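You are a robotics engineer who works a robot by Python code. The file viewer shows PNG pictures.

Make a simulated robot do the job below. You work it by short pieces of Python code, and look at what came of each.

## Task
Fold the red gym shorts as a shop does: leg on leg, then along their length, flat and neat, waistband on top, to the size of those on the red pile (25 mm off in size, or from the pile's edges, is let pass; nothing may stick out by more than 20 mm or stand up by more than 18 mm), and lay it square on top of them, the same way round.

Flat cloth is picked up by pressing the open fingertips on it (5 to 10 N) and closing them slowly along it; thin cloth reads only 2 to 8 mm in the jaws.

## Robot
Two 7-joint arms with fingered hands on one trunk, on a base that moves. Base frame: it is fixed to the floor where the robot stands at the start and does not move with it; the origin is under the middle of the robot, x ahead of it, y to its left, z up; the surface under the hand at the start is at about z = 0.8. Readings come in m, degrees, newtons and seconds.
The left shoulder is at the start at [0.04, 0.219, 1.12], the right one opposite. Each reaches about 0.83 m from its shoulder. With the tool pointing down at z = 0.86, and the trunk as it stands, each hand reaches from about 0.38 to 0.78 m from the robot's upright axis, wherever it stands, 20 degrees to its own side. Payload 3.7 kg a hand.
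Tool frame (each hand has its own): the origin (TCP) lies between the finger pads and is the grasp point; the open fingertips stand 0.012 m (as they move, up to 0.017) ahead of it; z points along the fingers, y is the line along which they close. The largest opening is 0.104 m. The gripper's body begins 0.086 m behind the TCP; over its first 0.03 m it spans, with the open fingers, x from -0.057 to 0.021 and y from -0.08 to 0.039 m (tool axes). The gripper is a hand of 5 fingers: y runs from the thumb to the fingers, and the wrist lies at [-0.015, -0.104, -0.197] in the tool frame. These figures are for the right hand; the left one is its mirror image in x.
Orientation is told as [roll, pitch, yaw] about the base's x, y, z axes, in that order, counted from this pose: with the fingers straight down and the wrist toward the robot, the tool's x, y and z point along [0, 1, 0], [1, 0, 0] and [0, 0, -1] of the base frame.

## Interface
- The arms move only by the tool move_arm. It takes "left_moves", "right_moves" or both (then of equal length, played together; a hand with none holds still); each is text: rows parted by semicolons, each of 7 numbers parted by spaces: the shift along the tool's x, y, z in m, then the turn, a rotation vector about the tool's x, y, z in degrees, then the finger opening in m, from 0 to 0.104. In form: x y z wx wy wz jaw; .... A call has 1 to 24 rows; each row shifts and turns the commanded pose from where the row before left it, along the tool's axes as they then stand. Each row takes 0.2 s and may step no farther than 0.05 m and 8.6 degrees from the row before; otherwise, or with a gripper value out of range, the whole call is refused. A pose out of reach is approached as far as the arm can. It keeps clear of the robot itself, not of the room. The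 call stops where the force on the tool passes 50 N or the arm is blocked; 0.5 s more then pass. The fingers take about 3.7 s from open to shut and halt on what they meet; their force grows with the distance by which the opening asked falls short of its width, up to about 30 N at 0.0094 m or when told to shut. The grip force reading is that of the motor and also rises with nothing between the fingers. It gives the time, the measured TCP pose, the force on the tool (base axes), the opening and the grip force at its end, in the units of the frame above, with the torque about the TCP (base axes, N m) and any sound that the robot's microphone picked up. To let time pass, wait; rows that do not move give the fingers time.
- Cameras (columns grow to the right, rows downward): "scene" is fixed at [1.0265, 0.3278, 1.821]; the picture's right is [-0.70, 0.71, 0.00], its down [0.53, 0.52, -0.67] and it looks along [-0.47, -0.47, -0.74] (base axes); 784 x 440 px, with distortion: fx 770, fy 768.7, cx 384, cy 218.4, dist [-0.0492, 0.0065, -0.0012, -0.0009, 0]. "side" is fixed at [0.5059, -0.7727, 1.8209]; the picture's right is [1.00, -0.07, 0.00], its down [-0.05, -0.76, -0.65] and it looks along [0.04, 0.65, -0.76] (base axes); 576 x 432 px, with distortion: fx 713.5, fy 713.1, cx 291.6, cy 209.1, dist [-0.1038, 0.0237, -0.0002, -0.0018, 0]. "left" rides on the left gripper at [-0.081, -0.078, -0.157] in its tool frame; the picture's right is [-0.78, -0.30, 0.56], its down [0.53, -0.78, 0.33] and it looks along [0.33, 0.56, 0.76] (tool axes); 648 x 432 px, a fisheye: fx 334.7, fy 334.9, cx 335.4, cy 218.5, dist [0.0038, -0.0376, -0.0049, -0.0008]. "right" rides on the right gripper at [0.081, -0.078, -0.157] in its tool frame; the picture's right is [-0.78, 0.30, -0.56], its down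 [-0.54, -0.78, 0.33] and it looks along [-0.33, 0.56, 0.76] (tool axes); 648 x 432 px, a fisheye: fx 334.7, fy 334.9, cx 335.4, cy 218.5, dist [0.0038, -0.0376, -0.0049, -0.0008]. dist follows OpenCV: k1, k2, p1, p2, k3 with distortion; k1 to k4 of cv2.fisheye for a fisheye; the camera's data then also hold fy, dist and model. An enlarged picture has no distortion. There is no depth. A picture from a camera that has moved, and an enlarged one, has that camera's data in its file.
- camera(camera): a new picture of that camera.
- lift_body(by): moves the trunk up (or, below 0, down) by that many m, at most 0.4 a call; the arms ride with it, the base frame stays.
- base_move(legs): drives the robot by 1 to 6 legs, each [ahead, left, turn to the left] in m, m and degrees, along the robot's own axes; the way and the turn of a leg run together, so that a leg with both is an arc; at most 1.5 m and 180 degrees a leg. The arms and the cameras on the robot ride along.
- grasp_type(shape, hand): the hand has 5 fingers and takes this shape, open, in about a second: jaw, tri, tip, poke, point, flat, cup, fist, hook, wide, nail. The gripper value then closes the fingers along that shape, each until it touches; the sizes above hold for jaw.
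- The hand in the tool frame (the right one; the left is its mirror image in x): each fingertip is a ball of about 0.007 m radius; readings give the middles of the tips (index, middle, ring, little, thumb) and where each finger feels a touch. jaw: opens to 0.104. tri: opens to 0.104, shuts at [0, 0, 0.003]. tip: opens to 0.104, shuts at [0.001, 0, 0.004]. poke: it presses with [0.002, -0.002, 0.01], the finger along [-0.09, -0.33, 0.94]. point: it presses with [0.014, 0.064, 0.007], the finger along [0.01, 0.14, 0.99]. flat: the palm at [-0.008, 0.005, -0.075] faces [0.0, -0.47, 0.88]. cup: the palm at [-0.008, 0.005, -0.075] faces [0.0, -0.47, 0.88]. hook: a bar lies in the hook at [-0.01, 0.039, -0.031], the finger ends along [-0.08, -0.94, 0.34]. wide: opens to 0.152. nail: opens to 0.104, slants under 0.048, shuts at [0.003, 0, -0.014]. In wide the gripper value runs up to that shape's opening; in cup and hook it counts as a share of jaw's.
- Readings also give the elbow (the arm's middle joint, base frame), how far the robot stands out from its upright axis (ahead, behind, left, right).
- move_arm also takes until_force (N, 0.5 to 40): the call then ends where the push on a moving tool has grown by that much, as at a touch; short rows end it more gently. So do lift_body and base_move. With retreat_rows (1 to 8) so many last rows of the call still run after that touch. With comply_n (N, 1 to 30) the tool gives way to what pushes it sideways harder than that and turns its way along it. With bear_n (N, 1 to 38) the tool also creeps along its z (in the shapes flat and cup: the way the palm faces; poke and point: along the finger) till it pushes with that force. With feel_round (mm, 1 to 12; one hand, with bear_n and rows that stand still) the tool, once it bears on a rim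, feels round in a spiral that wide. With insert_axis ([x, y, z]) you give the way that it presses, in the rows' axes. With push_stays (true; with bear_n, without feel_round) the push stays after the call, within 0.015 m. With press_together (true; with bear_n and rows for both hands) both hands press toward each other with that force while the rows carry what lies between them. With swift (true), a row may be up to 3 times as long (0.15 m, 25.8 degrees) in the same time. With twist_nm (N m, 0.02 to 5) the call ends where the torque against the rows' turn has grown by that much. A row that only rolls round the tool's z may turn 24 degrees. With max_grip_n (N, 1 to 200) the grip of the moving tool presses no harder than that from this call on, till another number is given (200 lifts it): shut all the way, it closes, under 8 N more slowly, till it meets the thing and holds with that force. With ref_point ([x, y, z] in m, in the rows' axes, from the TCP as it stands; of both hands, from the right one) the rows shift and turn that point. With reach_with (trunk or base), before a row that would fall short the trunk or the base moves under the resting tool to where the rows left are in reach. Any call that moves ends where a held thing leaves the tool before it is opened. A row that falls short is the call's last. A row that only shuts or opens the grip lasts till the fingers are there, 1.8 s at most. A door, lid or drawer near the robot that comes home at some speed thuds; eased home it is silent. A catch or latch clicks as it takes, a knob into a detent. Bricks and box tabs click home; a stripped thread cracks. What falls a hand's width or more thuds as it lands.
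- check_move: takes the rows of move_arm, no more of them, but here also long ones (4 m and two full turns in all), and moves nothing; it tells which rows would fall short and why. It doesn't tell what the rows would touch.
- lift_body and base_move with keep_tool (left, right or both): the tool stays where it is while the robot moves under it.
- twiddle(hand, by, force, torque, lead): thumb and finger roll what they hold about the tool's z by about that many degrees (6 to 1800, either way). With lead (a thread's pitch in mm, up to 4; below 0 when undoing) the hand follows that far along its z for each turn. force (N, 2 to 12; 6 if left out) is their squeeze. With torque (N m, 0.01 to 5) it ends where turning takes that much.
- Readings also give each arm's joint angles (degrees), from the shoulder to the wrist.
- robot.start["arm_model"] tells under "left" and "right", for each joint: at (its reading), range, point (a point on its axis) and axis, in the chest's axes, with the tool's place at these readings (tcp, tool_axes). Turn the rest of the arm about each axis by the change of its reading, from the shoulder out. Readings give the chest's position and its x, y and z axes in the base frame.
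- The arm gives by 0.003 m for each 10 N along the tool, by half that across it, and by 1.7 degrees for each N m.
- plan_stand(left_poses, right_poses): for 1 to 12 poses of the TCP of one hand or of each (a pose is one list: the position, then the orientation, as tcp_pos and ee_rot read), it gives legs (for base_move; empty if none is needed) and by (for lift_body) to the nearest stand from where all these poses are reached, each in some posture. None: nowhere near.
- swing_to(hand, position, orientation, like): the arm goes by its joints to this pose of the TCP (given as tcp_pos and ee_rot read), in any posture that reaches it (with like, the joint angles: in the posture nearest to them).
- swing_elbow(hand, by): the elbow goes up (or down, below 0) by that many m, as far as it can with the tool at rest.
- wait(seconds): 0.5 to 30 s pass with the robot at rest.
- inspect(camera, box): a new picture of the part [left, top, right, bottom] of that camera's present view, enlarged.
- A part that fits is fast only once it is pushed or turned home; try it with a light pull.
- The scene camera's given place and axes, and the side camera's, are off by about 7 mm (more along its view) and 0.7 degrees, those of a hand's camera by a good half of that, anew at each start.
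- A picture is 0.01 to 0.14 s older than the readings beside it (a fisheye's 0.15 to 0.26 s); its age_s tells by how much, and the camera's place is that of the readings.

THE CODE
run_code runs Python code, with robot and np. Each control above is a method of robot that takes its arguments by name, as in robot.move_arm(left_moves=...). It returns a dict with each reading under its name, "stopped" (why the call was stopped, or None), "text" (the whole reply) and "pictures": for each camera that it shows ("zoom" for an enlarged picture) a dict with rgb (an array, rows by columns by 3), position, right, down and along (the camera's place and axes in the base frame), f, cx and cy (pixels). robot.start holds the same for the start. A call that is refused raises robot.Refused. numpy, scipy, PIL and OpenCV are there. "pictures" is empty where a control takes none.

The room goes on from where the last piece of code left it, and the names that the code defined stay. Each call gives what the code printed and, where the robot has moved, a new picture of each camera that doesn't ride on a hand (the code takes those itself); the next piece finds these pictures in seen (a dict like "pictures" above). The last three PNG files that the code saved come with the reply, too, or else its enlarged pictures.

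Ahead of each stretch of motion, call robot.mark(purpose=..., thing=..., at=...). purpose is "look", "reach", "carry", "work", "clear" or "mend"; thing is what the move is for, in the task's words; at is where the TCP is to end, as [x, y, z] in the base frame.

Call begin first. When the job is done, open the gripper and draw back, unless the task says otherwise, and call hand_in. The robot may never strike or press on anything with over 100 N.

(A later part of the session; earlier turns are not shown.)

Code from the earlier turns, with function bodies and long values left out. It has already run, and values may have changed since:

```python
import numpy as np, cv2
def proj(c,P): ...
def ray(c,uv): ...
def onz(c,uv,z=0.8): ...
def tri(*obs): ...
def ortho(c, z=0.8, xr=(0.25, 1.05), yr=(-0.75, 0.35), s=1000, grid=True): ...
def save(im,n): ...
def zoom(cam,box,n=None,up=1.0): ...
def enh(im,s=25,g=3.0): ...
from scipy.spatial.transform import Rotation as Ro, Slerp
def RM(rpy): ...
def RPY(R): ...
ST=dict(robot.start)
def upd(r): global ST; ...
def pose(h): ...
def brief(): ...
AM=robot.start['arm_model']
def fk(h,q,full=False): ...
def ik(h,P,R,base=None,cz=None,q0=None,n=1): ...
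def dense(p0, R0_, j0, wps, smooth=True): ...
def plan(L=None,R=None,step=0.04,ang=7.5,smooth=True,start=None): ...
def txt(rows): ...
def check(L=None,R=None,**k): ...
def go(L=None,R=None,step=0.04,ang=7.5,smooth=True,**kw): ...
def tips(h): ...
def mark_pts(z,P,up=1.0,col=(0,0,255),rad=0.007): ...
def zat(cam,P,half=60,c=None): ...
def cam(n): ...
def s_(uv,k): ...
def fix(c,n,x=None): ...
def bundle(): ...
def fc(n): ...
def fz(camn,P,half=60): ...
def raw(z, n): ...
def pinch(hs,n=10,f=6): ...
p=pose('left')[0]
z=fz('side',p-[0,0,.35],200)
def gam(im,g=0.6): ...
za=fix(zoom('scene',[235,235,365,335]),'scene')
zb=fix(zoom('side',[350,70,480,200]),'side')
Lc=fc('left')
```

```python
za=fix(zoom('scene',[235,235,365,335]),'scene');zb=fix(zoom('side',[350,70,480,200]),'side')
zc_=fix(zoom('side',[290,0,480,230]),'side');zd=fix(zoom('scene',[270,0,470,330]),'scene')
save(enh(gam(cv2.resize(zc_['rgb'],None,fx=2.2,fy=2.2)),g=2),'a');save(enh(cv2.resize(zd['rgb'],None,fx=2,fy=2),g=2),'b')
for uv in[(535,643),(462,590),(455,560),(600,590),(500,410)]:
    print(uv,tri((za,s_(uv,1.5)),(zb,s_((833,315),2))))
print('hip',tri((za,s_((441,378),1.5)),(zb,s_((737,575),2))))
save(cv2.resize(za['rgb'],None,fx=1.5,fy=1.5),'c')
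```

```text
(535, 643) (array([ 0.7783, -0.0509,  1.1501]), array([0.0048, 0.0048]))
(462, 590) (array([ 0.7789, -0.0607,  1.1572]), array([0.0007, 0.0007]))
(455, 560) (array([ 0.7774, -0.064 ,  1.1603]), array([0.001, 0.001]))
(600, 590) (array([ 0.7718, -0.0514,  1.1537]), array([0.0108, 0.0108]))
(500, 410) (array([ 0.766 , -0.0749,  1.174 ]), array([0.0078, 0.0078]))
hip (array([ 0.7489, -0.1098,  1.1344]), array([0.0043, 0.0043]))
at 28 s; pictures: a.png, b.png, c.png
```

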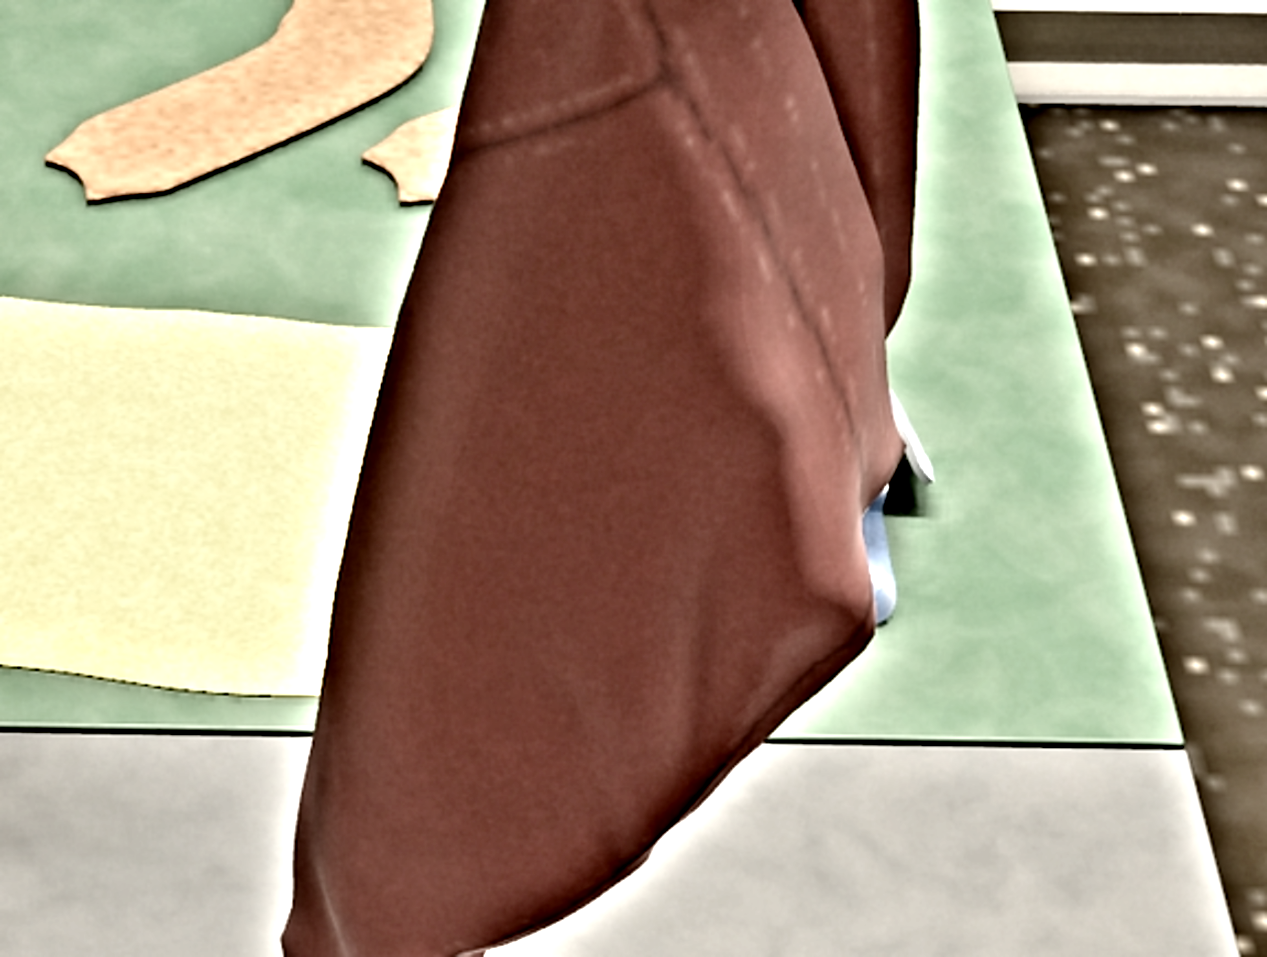

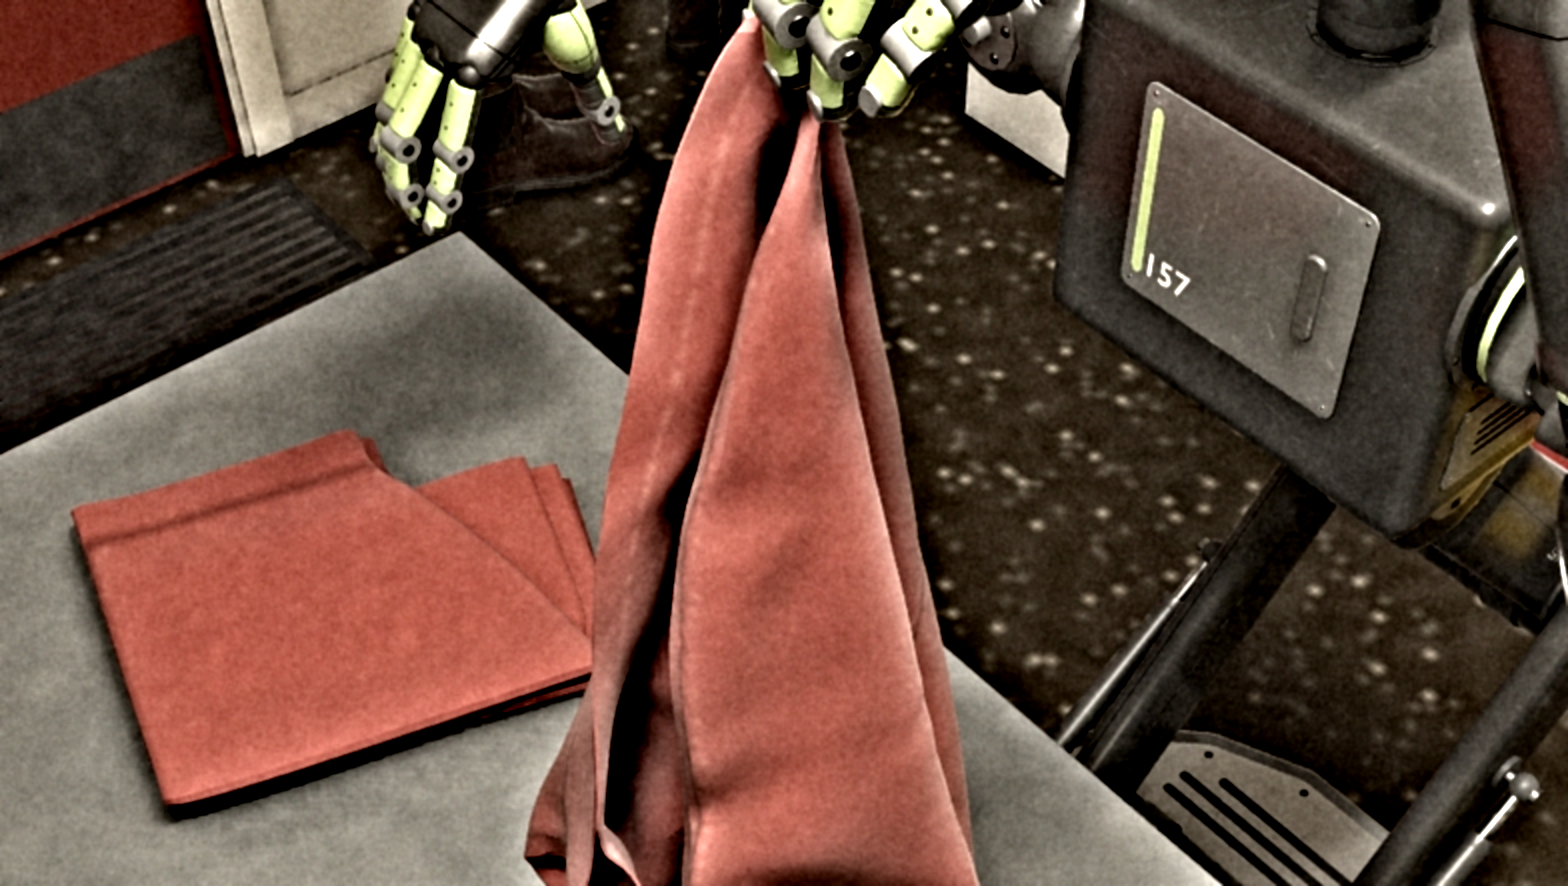

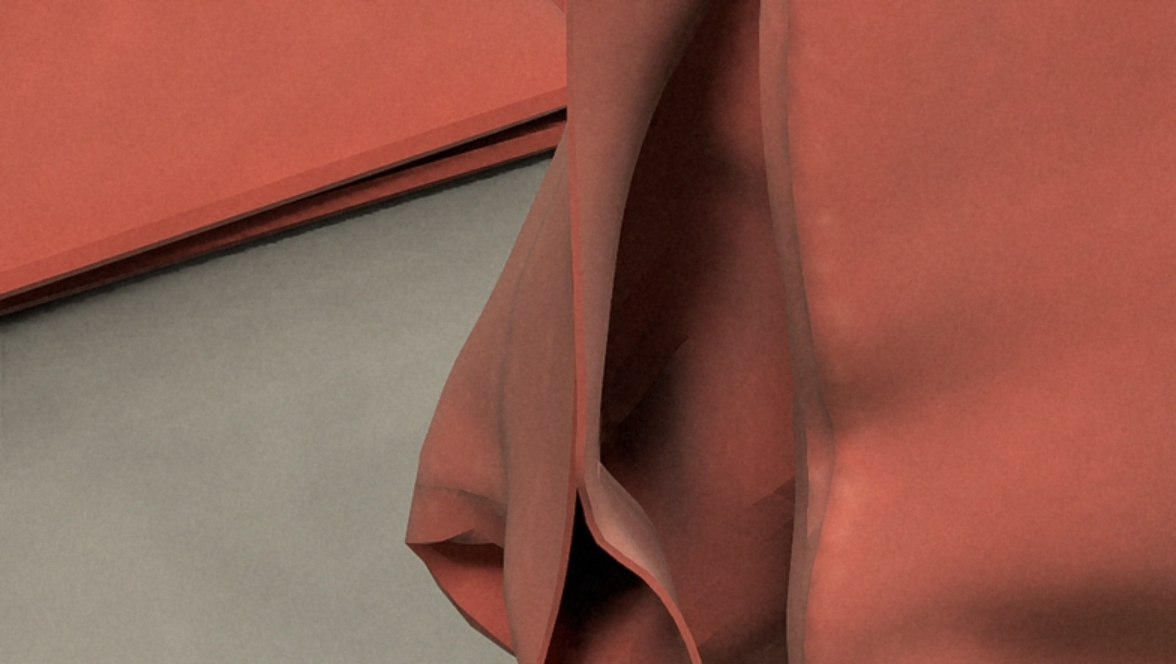

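```python
for P,o in [([0.56,-0.08,1.42],[0,-40,-100]),([0.56,-0.08,1.42],[0,-50,-110]),([0.54,-0.10,1.41],[0,-50,-115]),([0.58,-0.10,1.41],[0,-50,-110]),([0.54,-0.10,1.41],[0,-40,-125])]:
    print(P,o,ik('left',P,RM(o)))
for P,o in [([0.54,-0.21,1.08],[75,0,30]),([0.54,-0.21,1.08],[75,0,45]),([0.54,-0.21,1.08],[75,0,60]),([0.58,-0.21,1.08],[60,0,45]),([0.60,-0.28,1.1],[75,0,45])]:
    print(P,o,ik('right',P,RM(o)))
check(L=[([0.56,-0.10,1.47],[0,-50,-110],None),([0.55,-0.10,1.41],[0,-50,-112],None)])
```

```text
[0.56, -0.08, 1.42] [0, -40, -100] (np.float64(0.0), array([ 112.,   11.,   -9.,   42.,  102., -106.,  -28.]))
[0.56, -0.08, 1.42] [0, -50, -110] (np.float64(0.0), array([ 108.,    9.,   -2.,   37.,  108., -106.,  -33.]))
[0.54, -0.1, 1.41] [0, -50, -115] (np.float64(0.0), array([ 105.,    6.,   -2.,   43.,  111., -106.,  -30.]))
[0.58, -0.1, 1.41] [0, -50, -110] (np.float64(0.0), array([ 111.,    8.,   -9.,   29.,  112., -104.,  -40.]))
[0.54, -0.1, 1.41] [0, -40, -125] (np.float64(11.7), array([ 123.,   10.,  -63.,   17.,  162., -113.,  -51.]))
[0.54, -0.21, 1.08] [75, 0, 30] (np.float64(46.9), array([-64., 126.,  66., 109., 162., -32.,  12.]))
[0.54, -0.21, 1.08] [75, 0, 45] (np.float64(71.7), array([-64., 132.,  68., 100., 162., -48.,   8.]))
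[0.54, -0.21, 1.08] [75, 0, 60] (np.float64(94.3), array([-64., 140.,  69.,  90., 162., -63.,   1.]))
[0.58, -0.21, 1.08] [60, 0, 45] (np.float64(44.2), array([-64., 141.,  67.,  86., 162., -54.,  -2.]))
[0.6, -0.28, 1.1] [75, 0, 45] (np.float64(84.3), array([-64., 133.,  68.,  81., 162., -63.,   4.]))
13 rows: every row is in reach
left fingertips at the last pose, as now bent (base frame): [[0.539, -0.106, 1.414], [0.559, -0.115, 1.415], [0.576, -0.114, 1.412], [0.593, -0.112, 1.422], [0.552, -0.103, 1.414]]
at 30 s; pictures: scene, side
```

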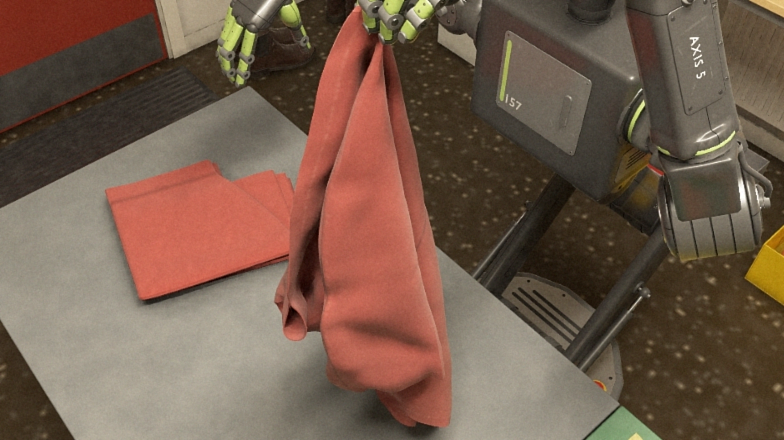

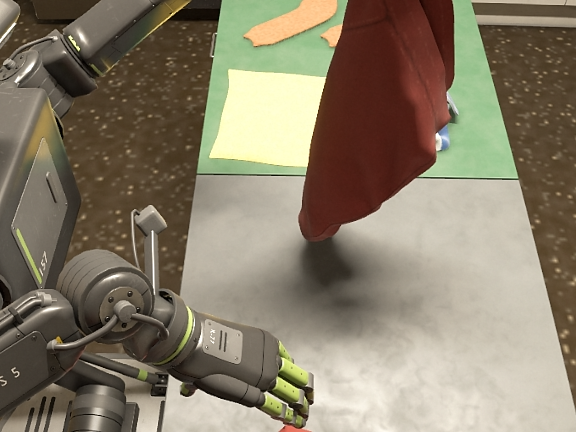

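```python
Lc2=fc('left')
save(np.hstack([gam(cv2.resize(c['rgb'][200:330,270:400],None,fx=5,fy=5,interpolation=cv2.INTER_CUBIC),0.6) for c in(Lc,Lc2)]),'a')
np.random.seed(0)
for P,o in [([0.54,-0.21,1.08],[75,0,0]),([0.54,-0.21,1.08],[75,0,30]),([0.54,-0.21,1.08],[75,0,45]),([0.54,-0.21,1.08],[45,0,45]),([0.54,-0.21,1.08],[45,0,20]),([0.54,-0.21,1.08],[30,0,45])]:
    print(P,o,ik('right',P,RM(o)),ik('right',P,RM(o),q0=[40,40,20,90,-20,-60,0]))
```

```text
[0.54, -0.21, 1.08] [75, 0, 0] (np.float64(0.0), array([-52., 124.,  44., 127., 118.,  11.,  63.])) (np.float64(0.0), array([ 30.,   5.,   3., 127.,  61., -88.,  62.]))
[0.54, -0.21, 1.08] [75, 0, 30] (np.float64(46.9), array([-64., 126.,  66., 109., 162., -32.,  12.])) (np.float64(0.0), array([  43.,   -4.,   12.,  100.,   78., -110.,   41.]))
[0.54, -0.21, 1.08] [75, 0, 45] (np.float64(71.7), array([-64., 132.,  68., 100., 162., -48.,   8.])) (np.float64(0.0), array([  49.,    0.,    5.,   85.,   90., -112.,   34.]))
[0.54, -0.21, 1.08] [45, 0, 45] (np.float64(0.0), array([-64., 138.,  69.,  92., 158., -53.,  -7.])) (np.float64(0.0), array([  58.,    7.,   -8.,   92.,   82., -113.,   25.]))
[0.54, -0.21, 1.08] [45, 0, 20] (np.float64(0.0), array([-52., 131.,  59., 112., 136., -28.,  29.])) (np.float64(0.0), array([  51.,    4.,   -3.,  112.,   63., -113.,   43.]))
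[0.54, -0.21, 1.08] [30, 0, 45] (np.float64(0.0), array([-57., 140.,  67.,  98., 145., -50.,  -1.])) (np.float64(0.0), array([  62.,   10.,  -15.,   98.,   77., -113.,   22.]))
at 30 s; pictures: a.png
```

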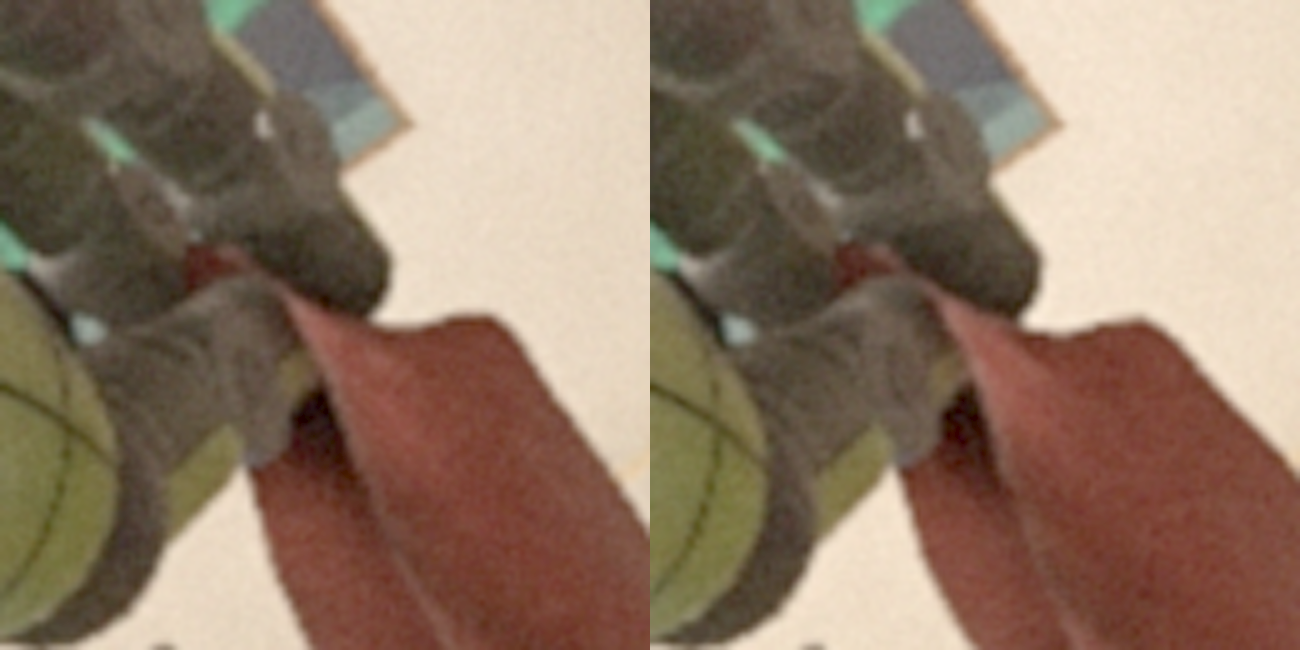

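```python
robot.mark(purpose='work',thing='red gym shorts (turn the free waistband corner to the right hand)',at=[0.56,-0.08,1.39])
r=go(L=[([0.565,-0.075,1.47],[0,-50,-108],None),([0.56,-0.08,1.39],[0,-50,-112],None)],step=0.015,ang=4.5)
r=upd(robot.wait(seconds=2.0));brief()
p=pose('left')[0]
Rc=fc('right');save(gam(cv2.resize(Rc['rgb'],None,fx=1.6,fy=1.6),.8),'a')
za=fz('scene',p-[0,0.05,.33],120);save(cv2.resize(za['rgb'],None,fx=1.5,fy=1.5),'b')
zb=fz('side',p-[0,0.05,.35],130);save(gam(cv2.resize(zb['rgb'],None,fx=1.8,fy=1.8),.7),'c')
```

```text
t 37.9 stopped: None base [0.1137, -0.1299, -5.3] chest [0.1155, -0.1319, 1.1188]
left [0.5613, -0.0803, 1.3898] [-0.3, -49.9, -108.7] F [0.2, -0.6, -1.9] w 0.0028 g 30.1 q [100.6, 13.4, -10.4, 49.9, 117.3, -100.5, -29.8]
right [0.4814, -0.4347, 1.1284] [0.2, 0.2, -5.2] F [0.0, -0.1, -0.2] w 0.1036 g 0.1 q [-1.1, 125.6, 29.0, 122.5, 107.1, -64.0, 48.9]
at 39 s; pictures: scene, side, a.png, b.png, c.png
```

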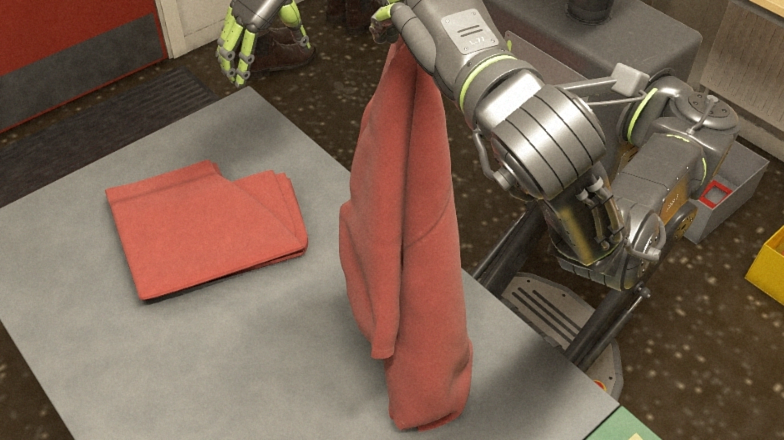

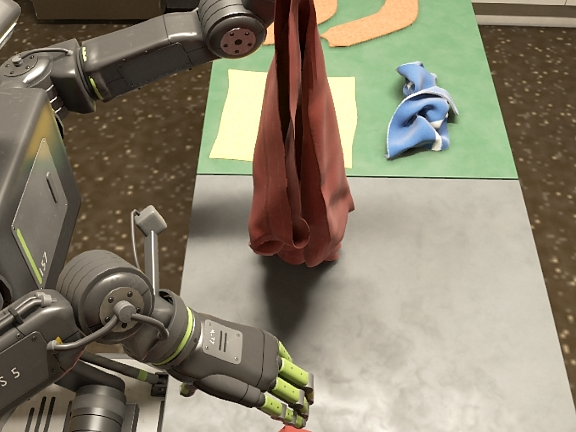

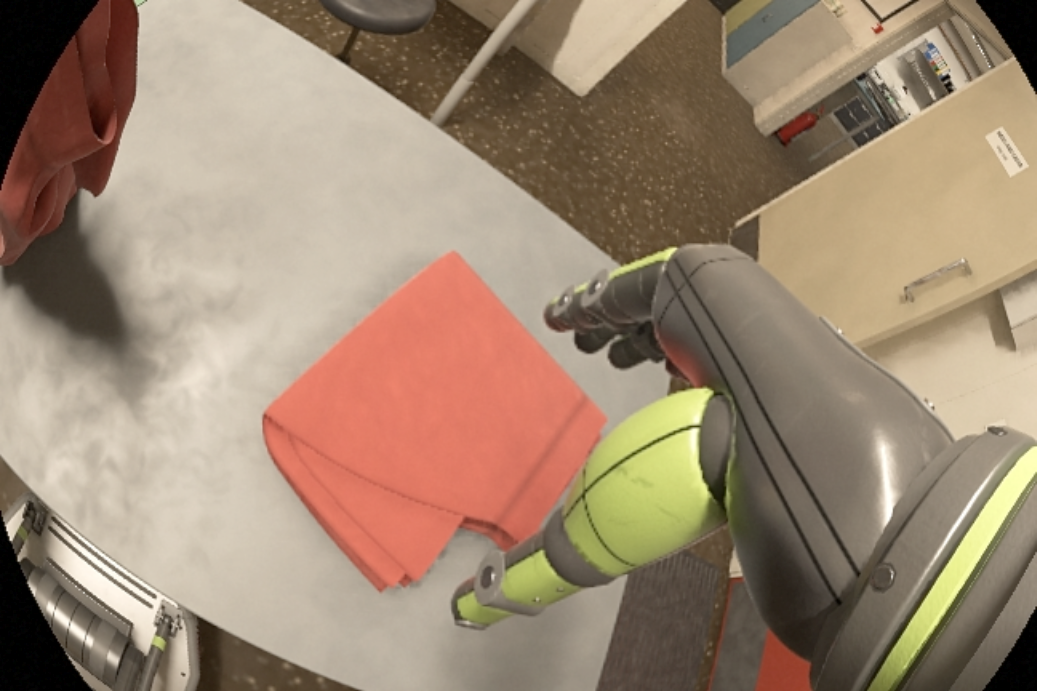

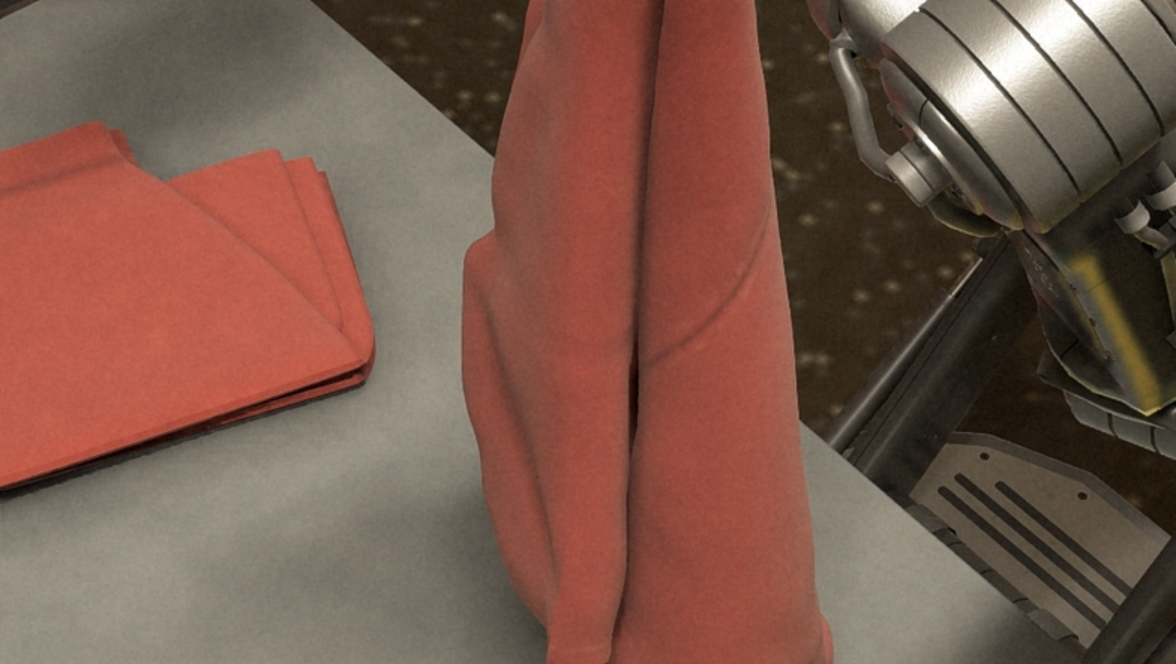

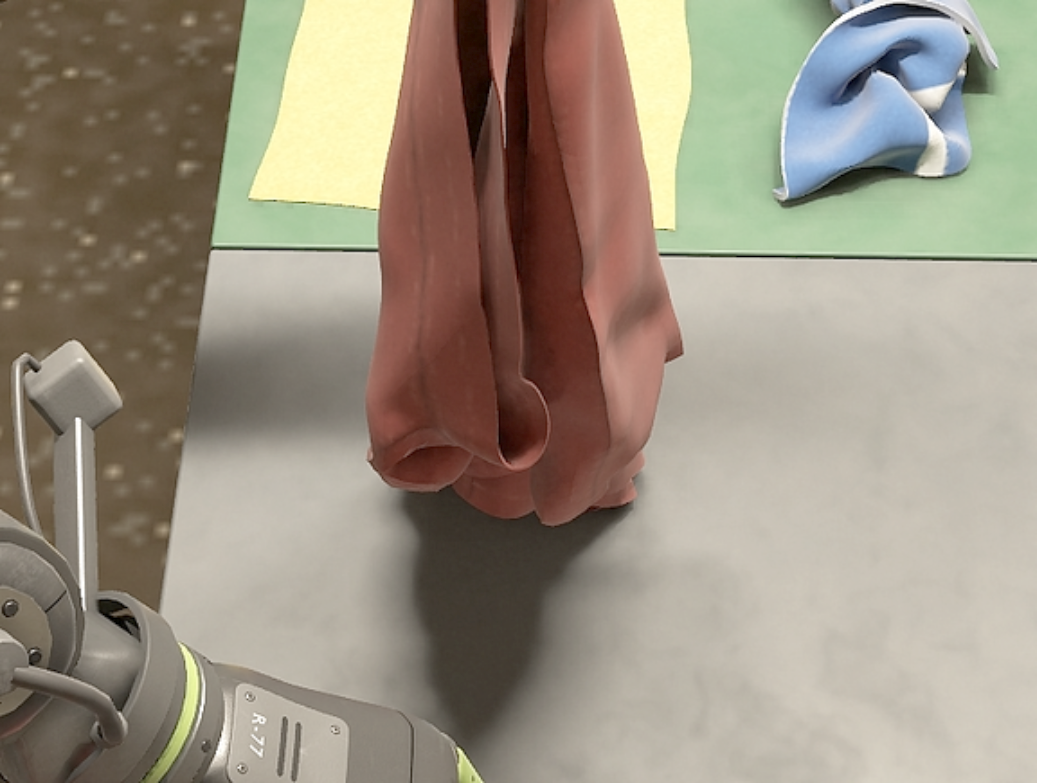

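```python
zs=fix(zoom('side',[235,170,355,270]),'side');zr=fix(zoom('right',[10,20,110,130]),'right')
save(gam(cv2.resize(zs['rgb'],None,fx=2,fy=2),.7),'a');save(gam(cv2.resize(zr['rgb'],None,fx=1.6,fy=1.6),.8),'b')
```

```text
at 39 s; pictures: a.png, b.png
```

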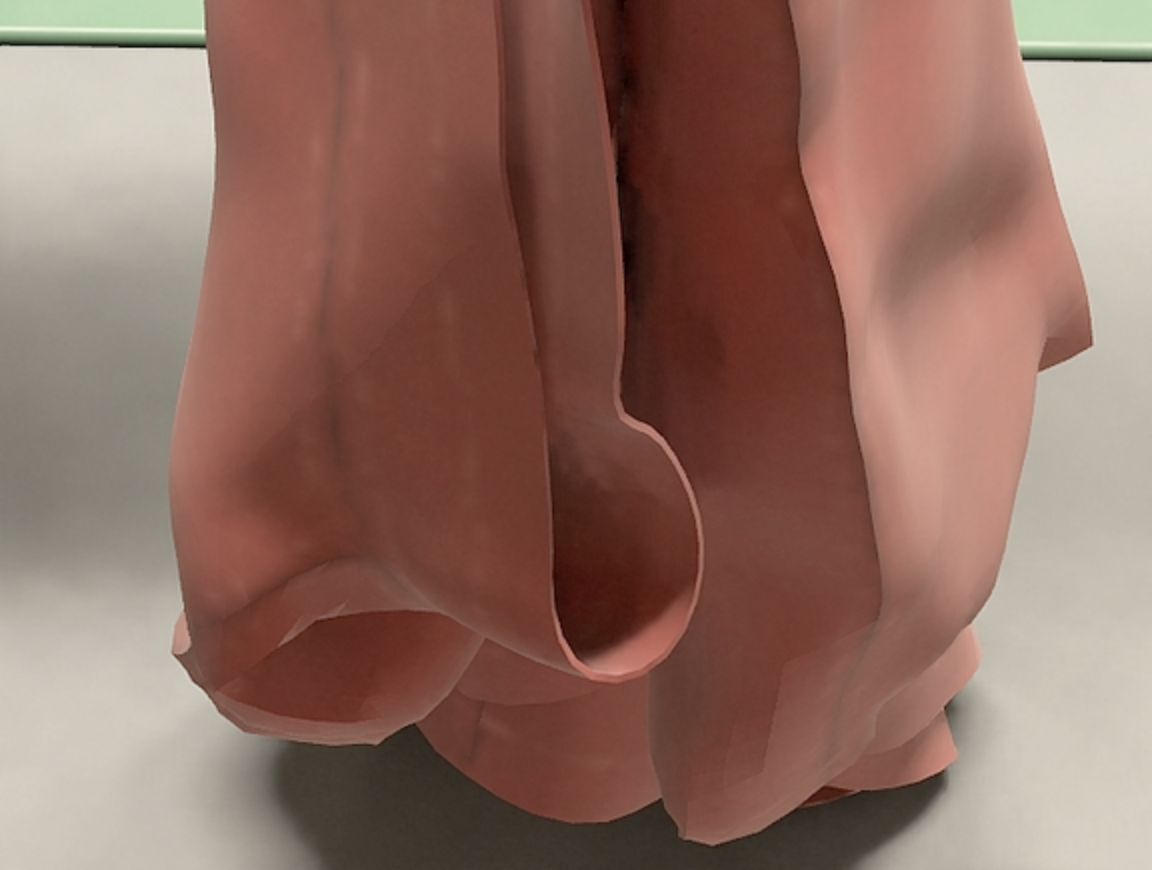

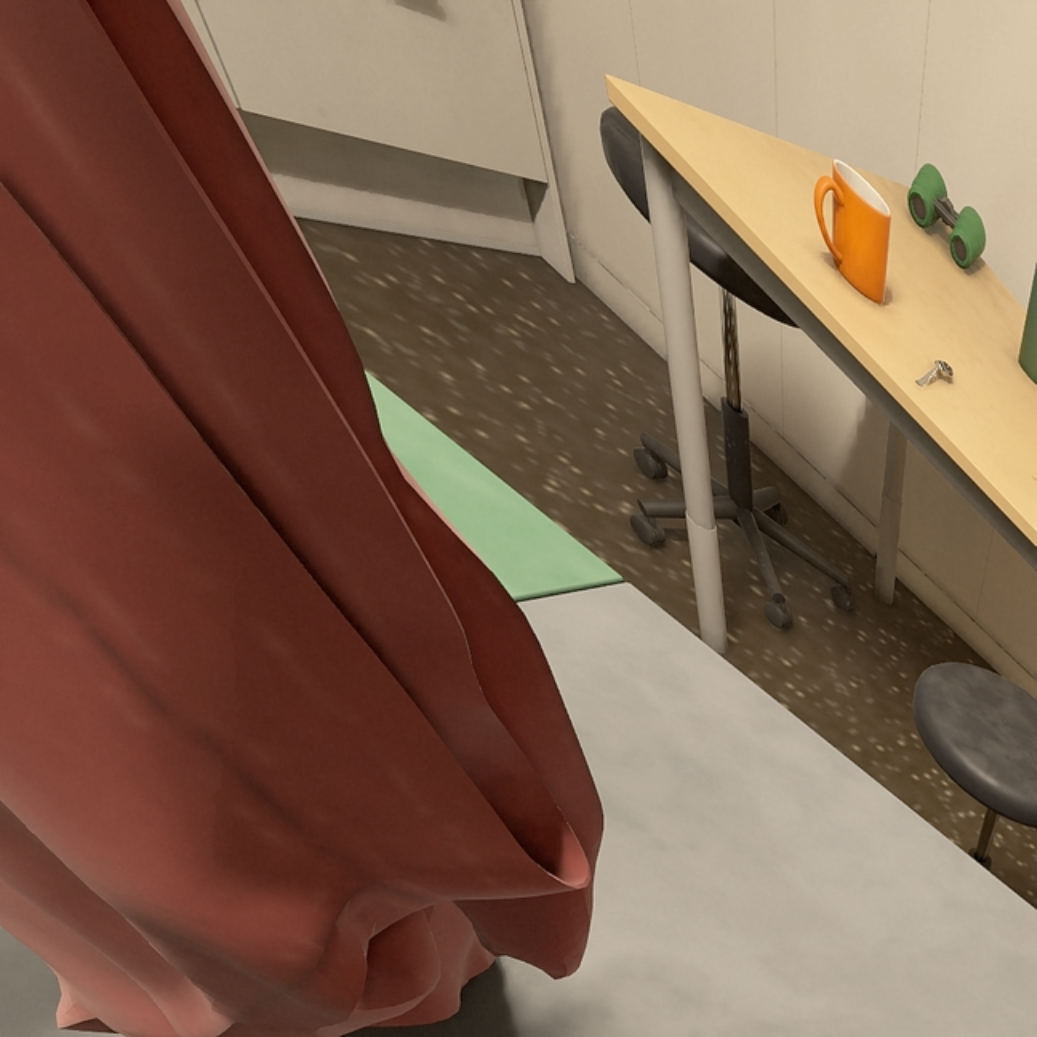

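```python
def T2(a,b): return tri((zs,s_(a,2)),(zr,s_(b,1.6)))
print('loop bottom',T2((615,681),(585,885)))
print('kink',T2((620,410),(470,665)))
print('seam/dark line junction',T2((385,570),(375,885)))
print('leg corner',T2((700,843),(560,978)))
# near edge of band: sample along the side view, find the match on the right view's polyline
def match(ca,uv,cb,poly):
    poly=np.array(poly,float);best=None
    for i in range(len(poly)-1):
        for t in np.linspace(0,1,25):
            P,res=tri((ca,uv),(cb,poly[i]*(1-t)+poly[i+1]*t))
            if best is None or res[0]<best[1]: best=(P,res[0])
    return best
near=[s_(u,1.6) for u in[(0,185),(200,440),(380,660),(510,835),(560,880)]]
for uv in[(553,590),(548,450),(525,270),(503,150)]: print('near',match(zs,s_(uv,2),zr,near))
far=[s_(u,1.6) for u in[(90,0),(270,300),(400,510),(465,640),(485,700),(560,810),(587,860)]]
for uv in[(700,550),(670,450),(622,300),(610,150)]: print('far',match(zs,s_(uv,2),zr,far))
dl=[s_(u,1.6) for u in[(0,540),(130,680),(250,800),(375,885)]]
for uv in[(340,470),(325,330),(338,150)]: print('dark',match(zs,s_(uv,2),zr,dl))
lg=[s_(u,1.6) for u in[(190,0),(340,320),(410,480),(520,610),(603,820),(590,930)]]
for uv in[(803,170),(850,380),(880,600)]: print('leg',match(zs,s_(uv,2),zr,lg))
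```

```text
loop bottom (array([ 0.5571, -0.1947,  1.055 ]), array([0., 0.]))
kink (array([ 0.5575, -0.1885,  1.1167]), array([0.0024, 0.0024]))
seam/dark line junction (array([ 0.5229, -0.1672,  1.0522]), array([0.0008, 0.0008]))
leg corner (array([ 0.5765, -0.1448,  0.9414]), array([0.0002, 0.0002]))
near (array([ 0.5479, -0.1891,  1.0713]), np.float64(0.0001))
near (array([ 0.5478, -0.1805,  1.0952]), np.float64(0.0003))
near (array([ 0.5449, -0.1732,  1.1284]), np.float64(0.0003))
near (array([ 0.5421, -0.1686,  1.1498]), np.float64(0.0002))
far (array([ 0.5713, -0.1803,  1.068 ]), np.float64(0.0))
far (array([ 0.5664, -0.1792,  1.0916]), np.float64(0.0))
far (array([ 0.5583, -0.1858,  1.1349]), np.float64(0.0001))
far (array([ 0.5567, -0.1814,  1.1625]), np.float64(0.0001))
dark (array([ 0.5165, -0.1647,  1.0736]), np.float64(0.0002))
dark (array([ 0.5153, -0.1573,  1.0984]), np.float64(0.0001))
dark (array([ 0.5195, -0.143 ,  1.1197]), np.float64(0.0024))
leg (array([ 0.5875, -0.1581,  1.1301]), np.float64(0.0001))
leg (array([ 0.5947, -0.1687,  1.0936]), np.float64(0.0003))
leg (array([ 0.6022, -0.1649,  1.0322]), np.float64(0.0005))
at 39 s; pictures: none, as the robot has not moved
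```

```python
G=np.array([0.544,-0.174,1.074])
def scan(h,P,o,n=25,base=None,cz=None):
    rg=np.array(AM[h]['range']);out=[]
    for k in range(n):
        e,q=ik(h,P,RM(o),base,cz,q0=rg[:,0]+np.random.rand(7)*(rg[:,1]-rg[:,0]))
        if e<1:
            m=np.minimum(q-rg[:,0],rg[:,1]-q).min();el=fk(h,q,True)[2][3]
            out.append((m,q,el.round(2)))
    out.sort(key=lambda t:-t[0]);return out
for o in([80,0,10],[80,0,25],[80,0,40],[65,0,30]):
    print(o)
    for t in scan('right',G,o,14)[:4]: print('   ',t)
for o in([80,0,10],[80,0,25],[65,0,25]):
    pre=G-RM(o)[:,2]*0.09
    print(o);check(R=[(pre,o,0.055),(G,o,None)])
```

```text
[80, 0, 10]
    (np.float64(25.0), array([  47.,   45.,  -41.,  119.,  -90.,   36., -114.]), array([ 0.22, -0.43, -0.15]))
    (np.float64(25.0), array([ 30.,  11.,  -7., 119.,  73., -75.,  59.]), array([ 0.21, -0.28, -0.26]))
    (np.float64(25.0), array([  64.,   54.,  -64.,  119.,  -80.,   21., -117.]), array([ 0.22, -0.46, -0.08]))
    (np.float64(25.0), array([  64.,   53.,  -63.,  119.,  -80.,   21., -117.]), array([ 0.23, -0.46, -0.08]))
[80, 0, 25]
    (np.float64(39.0), array([ 47.,  35., -34., 105., 110., -54.,  42.]), array([ 0.24, -0.39, -0.17]))
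    (np.float64(34.0), array([  48.,   36.,  -35.,  105.,  -69.,   53., -138.]), array([ 0.25, -0.4 , -0.16]))
    (np.float64(33.0), array([ 37.,  11.,  -8., 105.,  88., -82.,  47.]), array([ 0.24, -0.28, -0.24]))
    (np.float64(26.0), array([  57.,   44.,  -51.,  105.,  -56.,   43., -146.]), array([ 0.25, -0.43, -0.12]))
[80, 0, 40]
    (np.float64(37.0), array([ 56.,  32., -42.,  90., 127., -66.,  26.]), array([ 0.28, -0.37, -0.14]))
    (np.float64(24.0), array([ 45.,   9., -10.,  90.,  99., -91.,  36.]), array([ 0.27, -0.26, -0.21]))
    (np.float64(24.0), array([  45.,    9.,  -10.,   90.,  -81.,   91., -144.]), array([ 0.27, -0.26, -0.21]))
    (np.float64(17.0), array([ 107.,   38., -121.,   89.,   20.,   52.,  155.]), array([ 0.29, -0.4 ,  0.07]))
[65, 0, 30]
    (np.float64(42.0), array([ 53.,  28., -29., 102.,  99., -72.,  42.]), array([ 0.28, -0.36, -0.16]))
    (np.float64(42.0), array([ 65.,  41., -51., 102., 115., -56.,  36.]), array([ 0.27, -0.41, -0.09]))
    (np.float64(41.0), array([ 51.,  26., -27., 102.,  98., -74.,  42.]), array([ 0.27, -0.35, -0.17]))
    (np.float64(36.0), array([ 77.,  46., -69., 102., 128., -46.,  28.]), array([ 0.27, -0.43, -0.04]))
[80, 0, 10]
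14 rows: right hand would fall short: row 11, 12 (row 11: joint 1, 5 at its end (1 is at the shoulder); short by 0.01 m and 3.0 degrees; another posture of the arm reaches the last pose; with reach_with the robot looks for a place from which the rows are in reach)
right fingertips at the last pose, as now bent (base frame): [[0.599, -0.159, 1.08], [0.601, -0.161, 1.063], [0.602, -0.168, 1.047], [0.604, -0.189, 1.036], [0.485, -0.182, 1.074]]
[80, 0, 25]
14 rows: right hand would fall short: row 10, 11, 12 (row 10: joint 1, 5 at its end (1 is at the shoulder); short by 0.01 m and 4.0 degrees; another posture of the arm reaches the last pose; with reach_with the robot looks for a place from which the rows are in reach)
right fingertips at the last pose, as now bent (base frame): [[0.594, -0.145, 1.08], [0.596, -0.147, 1.064], [0.599, -0.153, 1.047], [0.606, -0.173, 1.036], [0.489, -0.196, 1.075]]
[65, 0, 25]
12 rows: right hand would fall short: row 10 (row 10: joint 1, 5 at its end (1 is at the shoulder); short by 0.008 m and 2.0 degrees; another posture of the arm reaches the last pose; with reach_with the robot looks for a place from which the rows are in reach)
right fingertips at the last pose, as now bent (base frame): [[0.593, -0.144, 1.079], [0.597, -0.149, 1.063], [0.602, -0.159, 1.05], [0.61, -0.181, 1.044], [0.489, -0.196, 1.074]]
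at 39 s; pictures: scene, side
```

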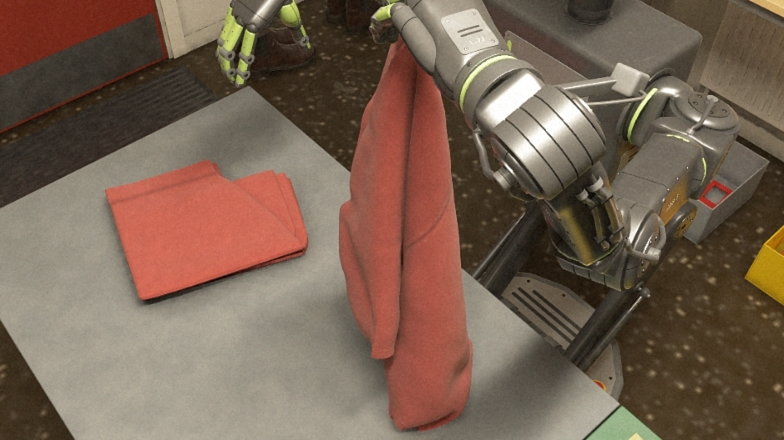

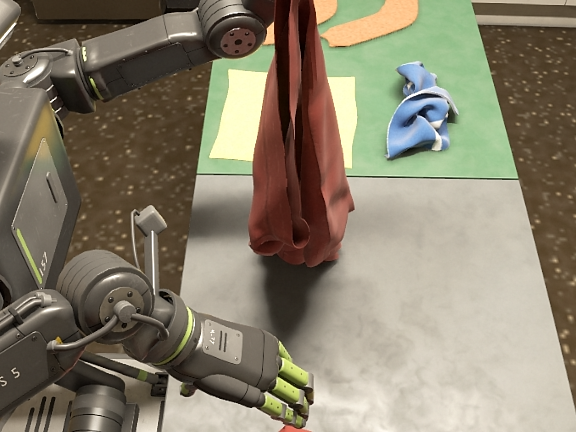

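```python
oG=[80,0,42];pre=G-RM(oG)[:,2]*0.11
e,q=ik('right',pre,RM(oG),q0=[65,38,-50,80,130,-60,25]);print(pre,e,q)
def toB(p,base=None):
    b=ST['robot x, y, heading'];return Ro.from_euler('z',b[2],degrees=True).apply(p)+[b[0],b[1],ST['chest position'][2]]
q0=np.array(ST['right_joint angles'])
for t in np.linspace(0,1,9):
    P,R_,pts=fk('right',q0+(q-q0)*t,True);print(round(t,2),toB(P).round(2),toB(pts[5]).round(2),toB(pts[3]).round(2))
for P,o in [([0.70,-0.32,1.33],[0,-35,10]),([0.85,-0.32,0.82],[0,-20,10]),([0.45,-0.32,0.82],[0,0,10])]: print(ik('right',P,RM(o),q0=q))
```

```text
[ 0.61648615 -0.25450403  1.0931013 ] 0.0 [ 71.  29. -48.  58. 137. -85.  12.]
0.0 [ 0.48 -0.43  1.13] [ 0.37 -0.44  1.33] [ 0.13 -0.6   1.31]
0.12 [ 0.48 -0.49  1.14] [ 0.37 -0.53  1.33] [ 0.11 -0.64  1.25]
0.25 [ 0.49 -0.53  1.14] [ 0.37 -0.61  1.31] [ 0.1  -0.66  1.19]
0.38 [ 0.5  -0.54  1.11] [ 0.39 -0.67  1.26] [ 0.12 -0.67  1.13]
0.5 [ 0.53 -0.53  1.09] [ 0.42 -0.7   1.2 ] [ 0.16 -0.66  1.07]
0.62 [ 0.56 -0.49  1.07] [ 0.48 -0.68  1.14] [ 0.21 -0.64  1.03]
0.75 [ 0.59 -0.42  1.07] [ 0.55 -0.64  1.11] [ 0.28 -0.61  1.02]
0.88 [ 0.61 -0.34  1.07] [ 0.62 -0.56  1.1 ] [ 0.34 -0.57  1.02]
1.0 [ 0.62 -0.25  1.09] [ 0.67 -0.47  1.11] [ 0.39 -0.52  1.04]
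(np.float64(0.0), array([107.,  31., -52.,  82.,  58., -77.,  30.]))
(np.float64(0.0), array([ 71.,  18., -81.,  46.,  51., -26.,  29.]))
(np.float64(0.0), array([ 37.,  57., -59., 141.,  29., -80.,  59.]))
at 39 s; pictures: none, as the robot has not moved
```

```python
robot.mark(purpose='reach',thing='second waistband corner of the red gym shorts',at=G.tolist())
r=upd(robot.swing_to(hand='right',position=pre.round(4).tolist(),orientation=oG,like=q.tolist()));brief()
T=tips('right')
zr=fz('right',G,130);save(gam(mark_pts(zr,np.r_[T,[G]],1.5),.8),'a')
zs=fz('side',(G+pre)/2,100);save(gam(mark_pts(zs,np.r_[T,[G]],1.8),.8),'b')
```

```text
t 44.3 stopped: None base [0.1137, -0.1299, -5.3] chest [0.1173, -0.1314, 1.1178]
left [0.5622, -0.0794, 1.3899] [-0.3, -49.9, -108.7] F [0.4, -0.7, -2.5] w 0.0028 g 30.2 q [100.9, 13.4, -10.4, 49.8, 117.4, -100.5, -29.7]
right [0.6168, -0.2546, 1.0931] [79.9, 0.0, 42.2] F [1.2, -1.7, 2.9] w 0.1036 g 0.2 q [103.2, 33.6, -118.5, 60.7, 14.9, 76.3, 162.8]
at 44 s; pictures: scene, side, a.png, b.png
```

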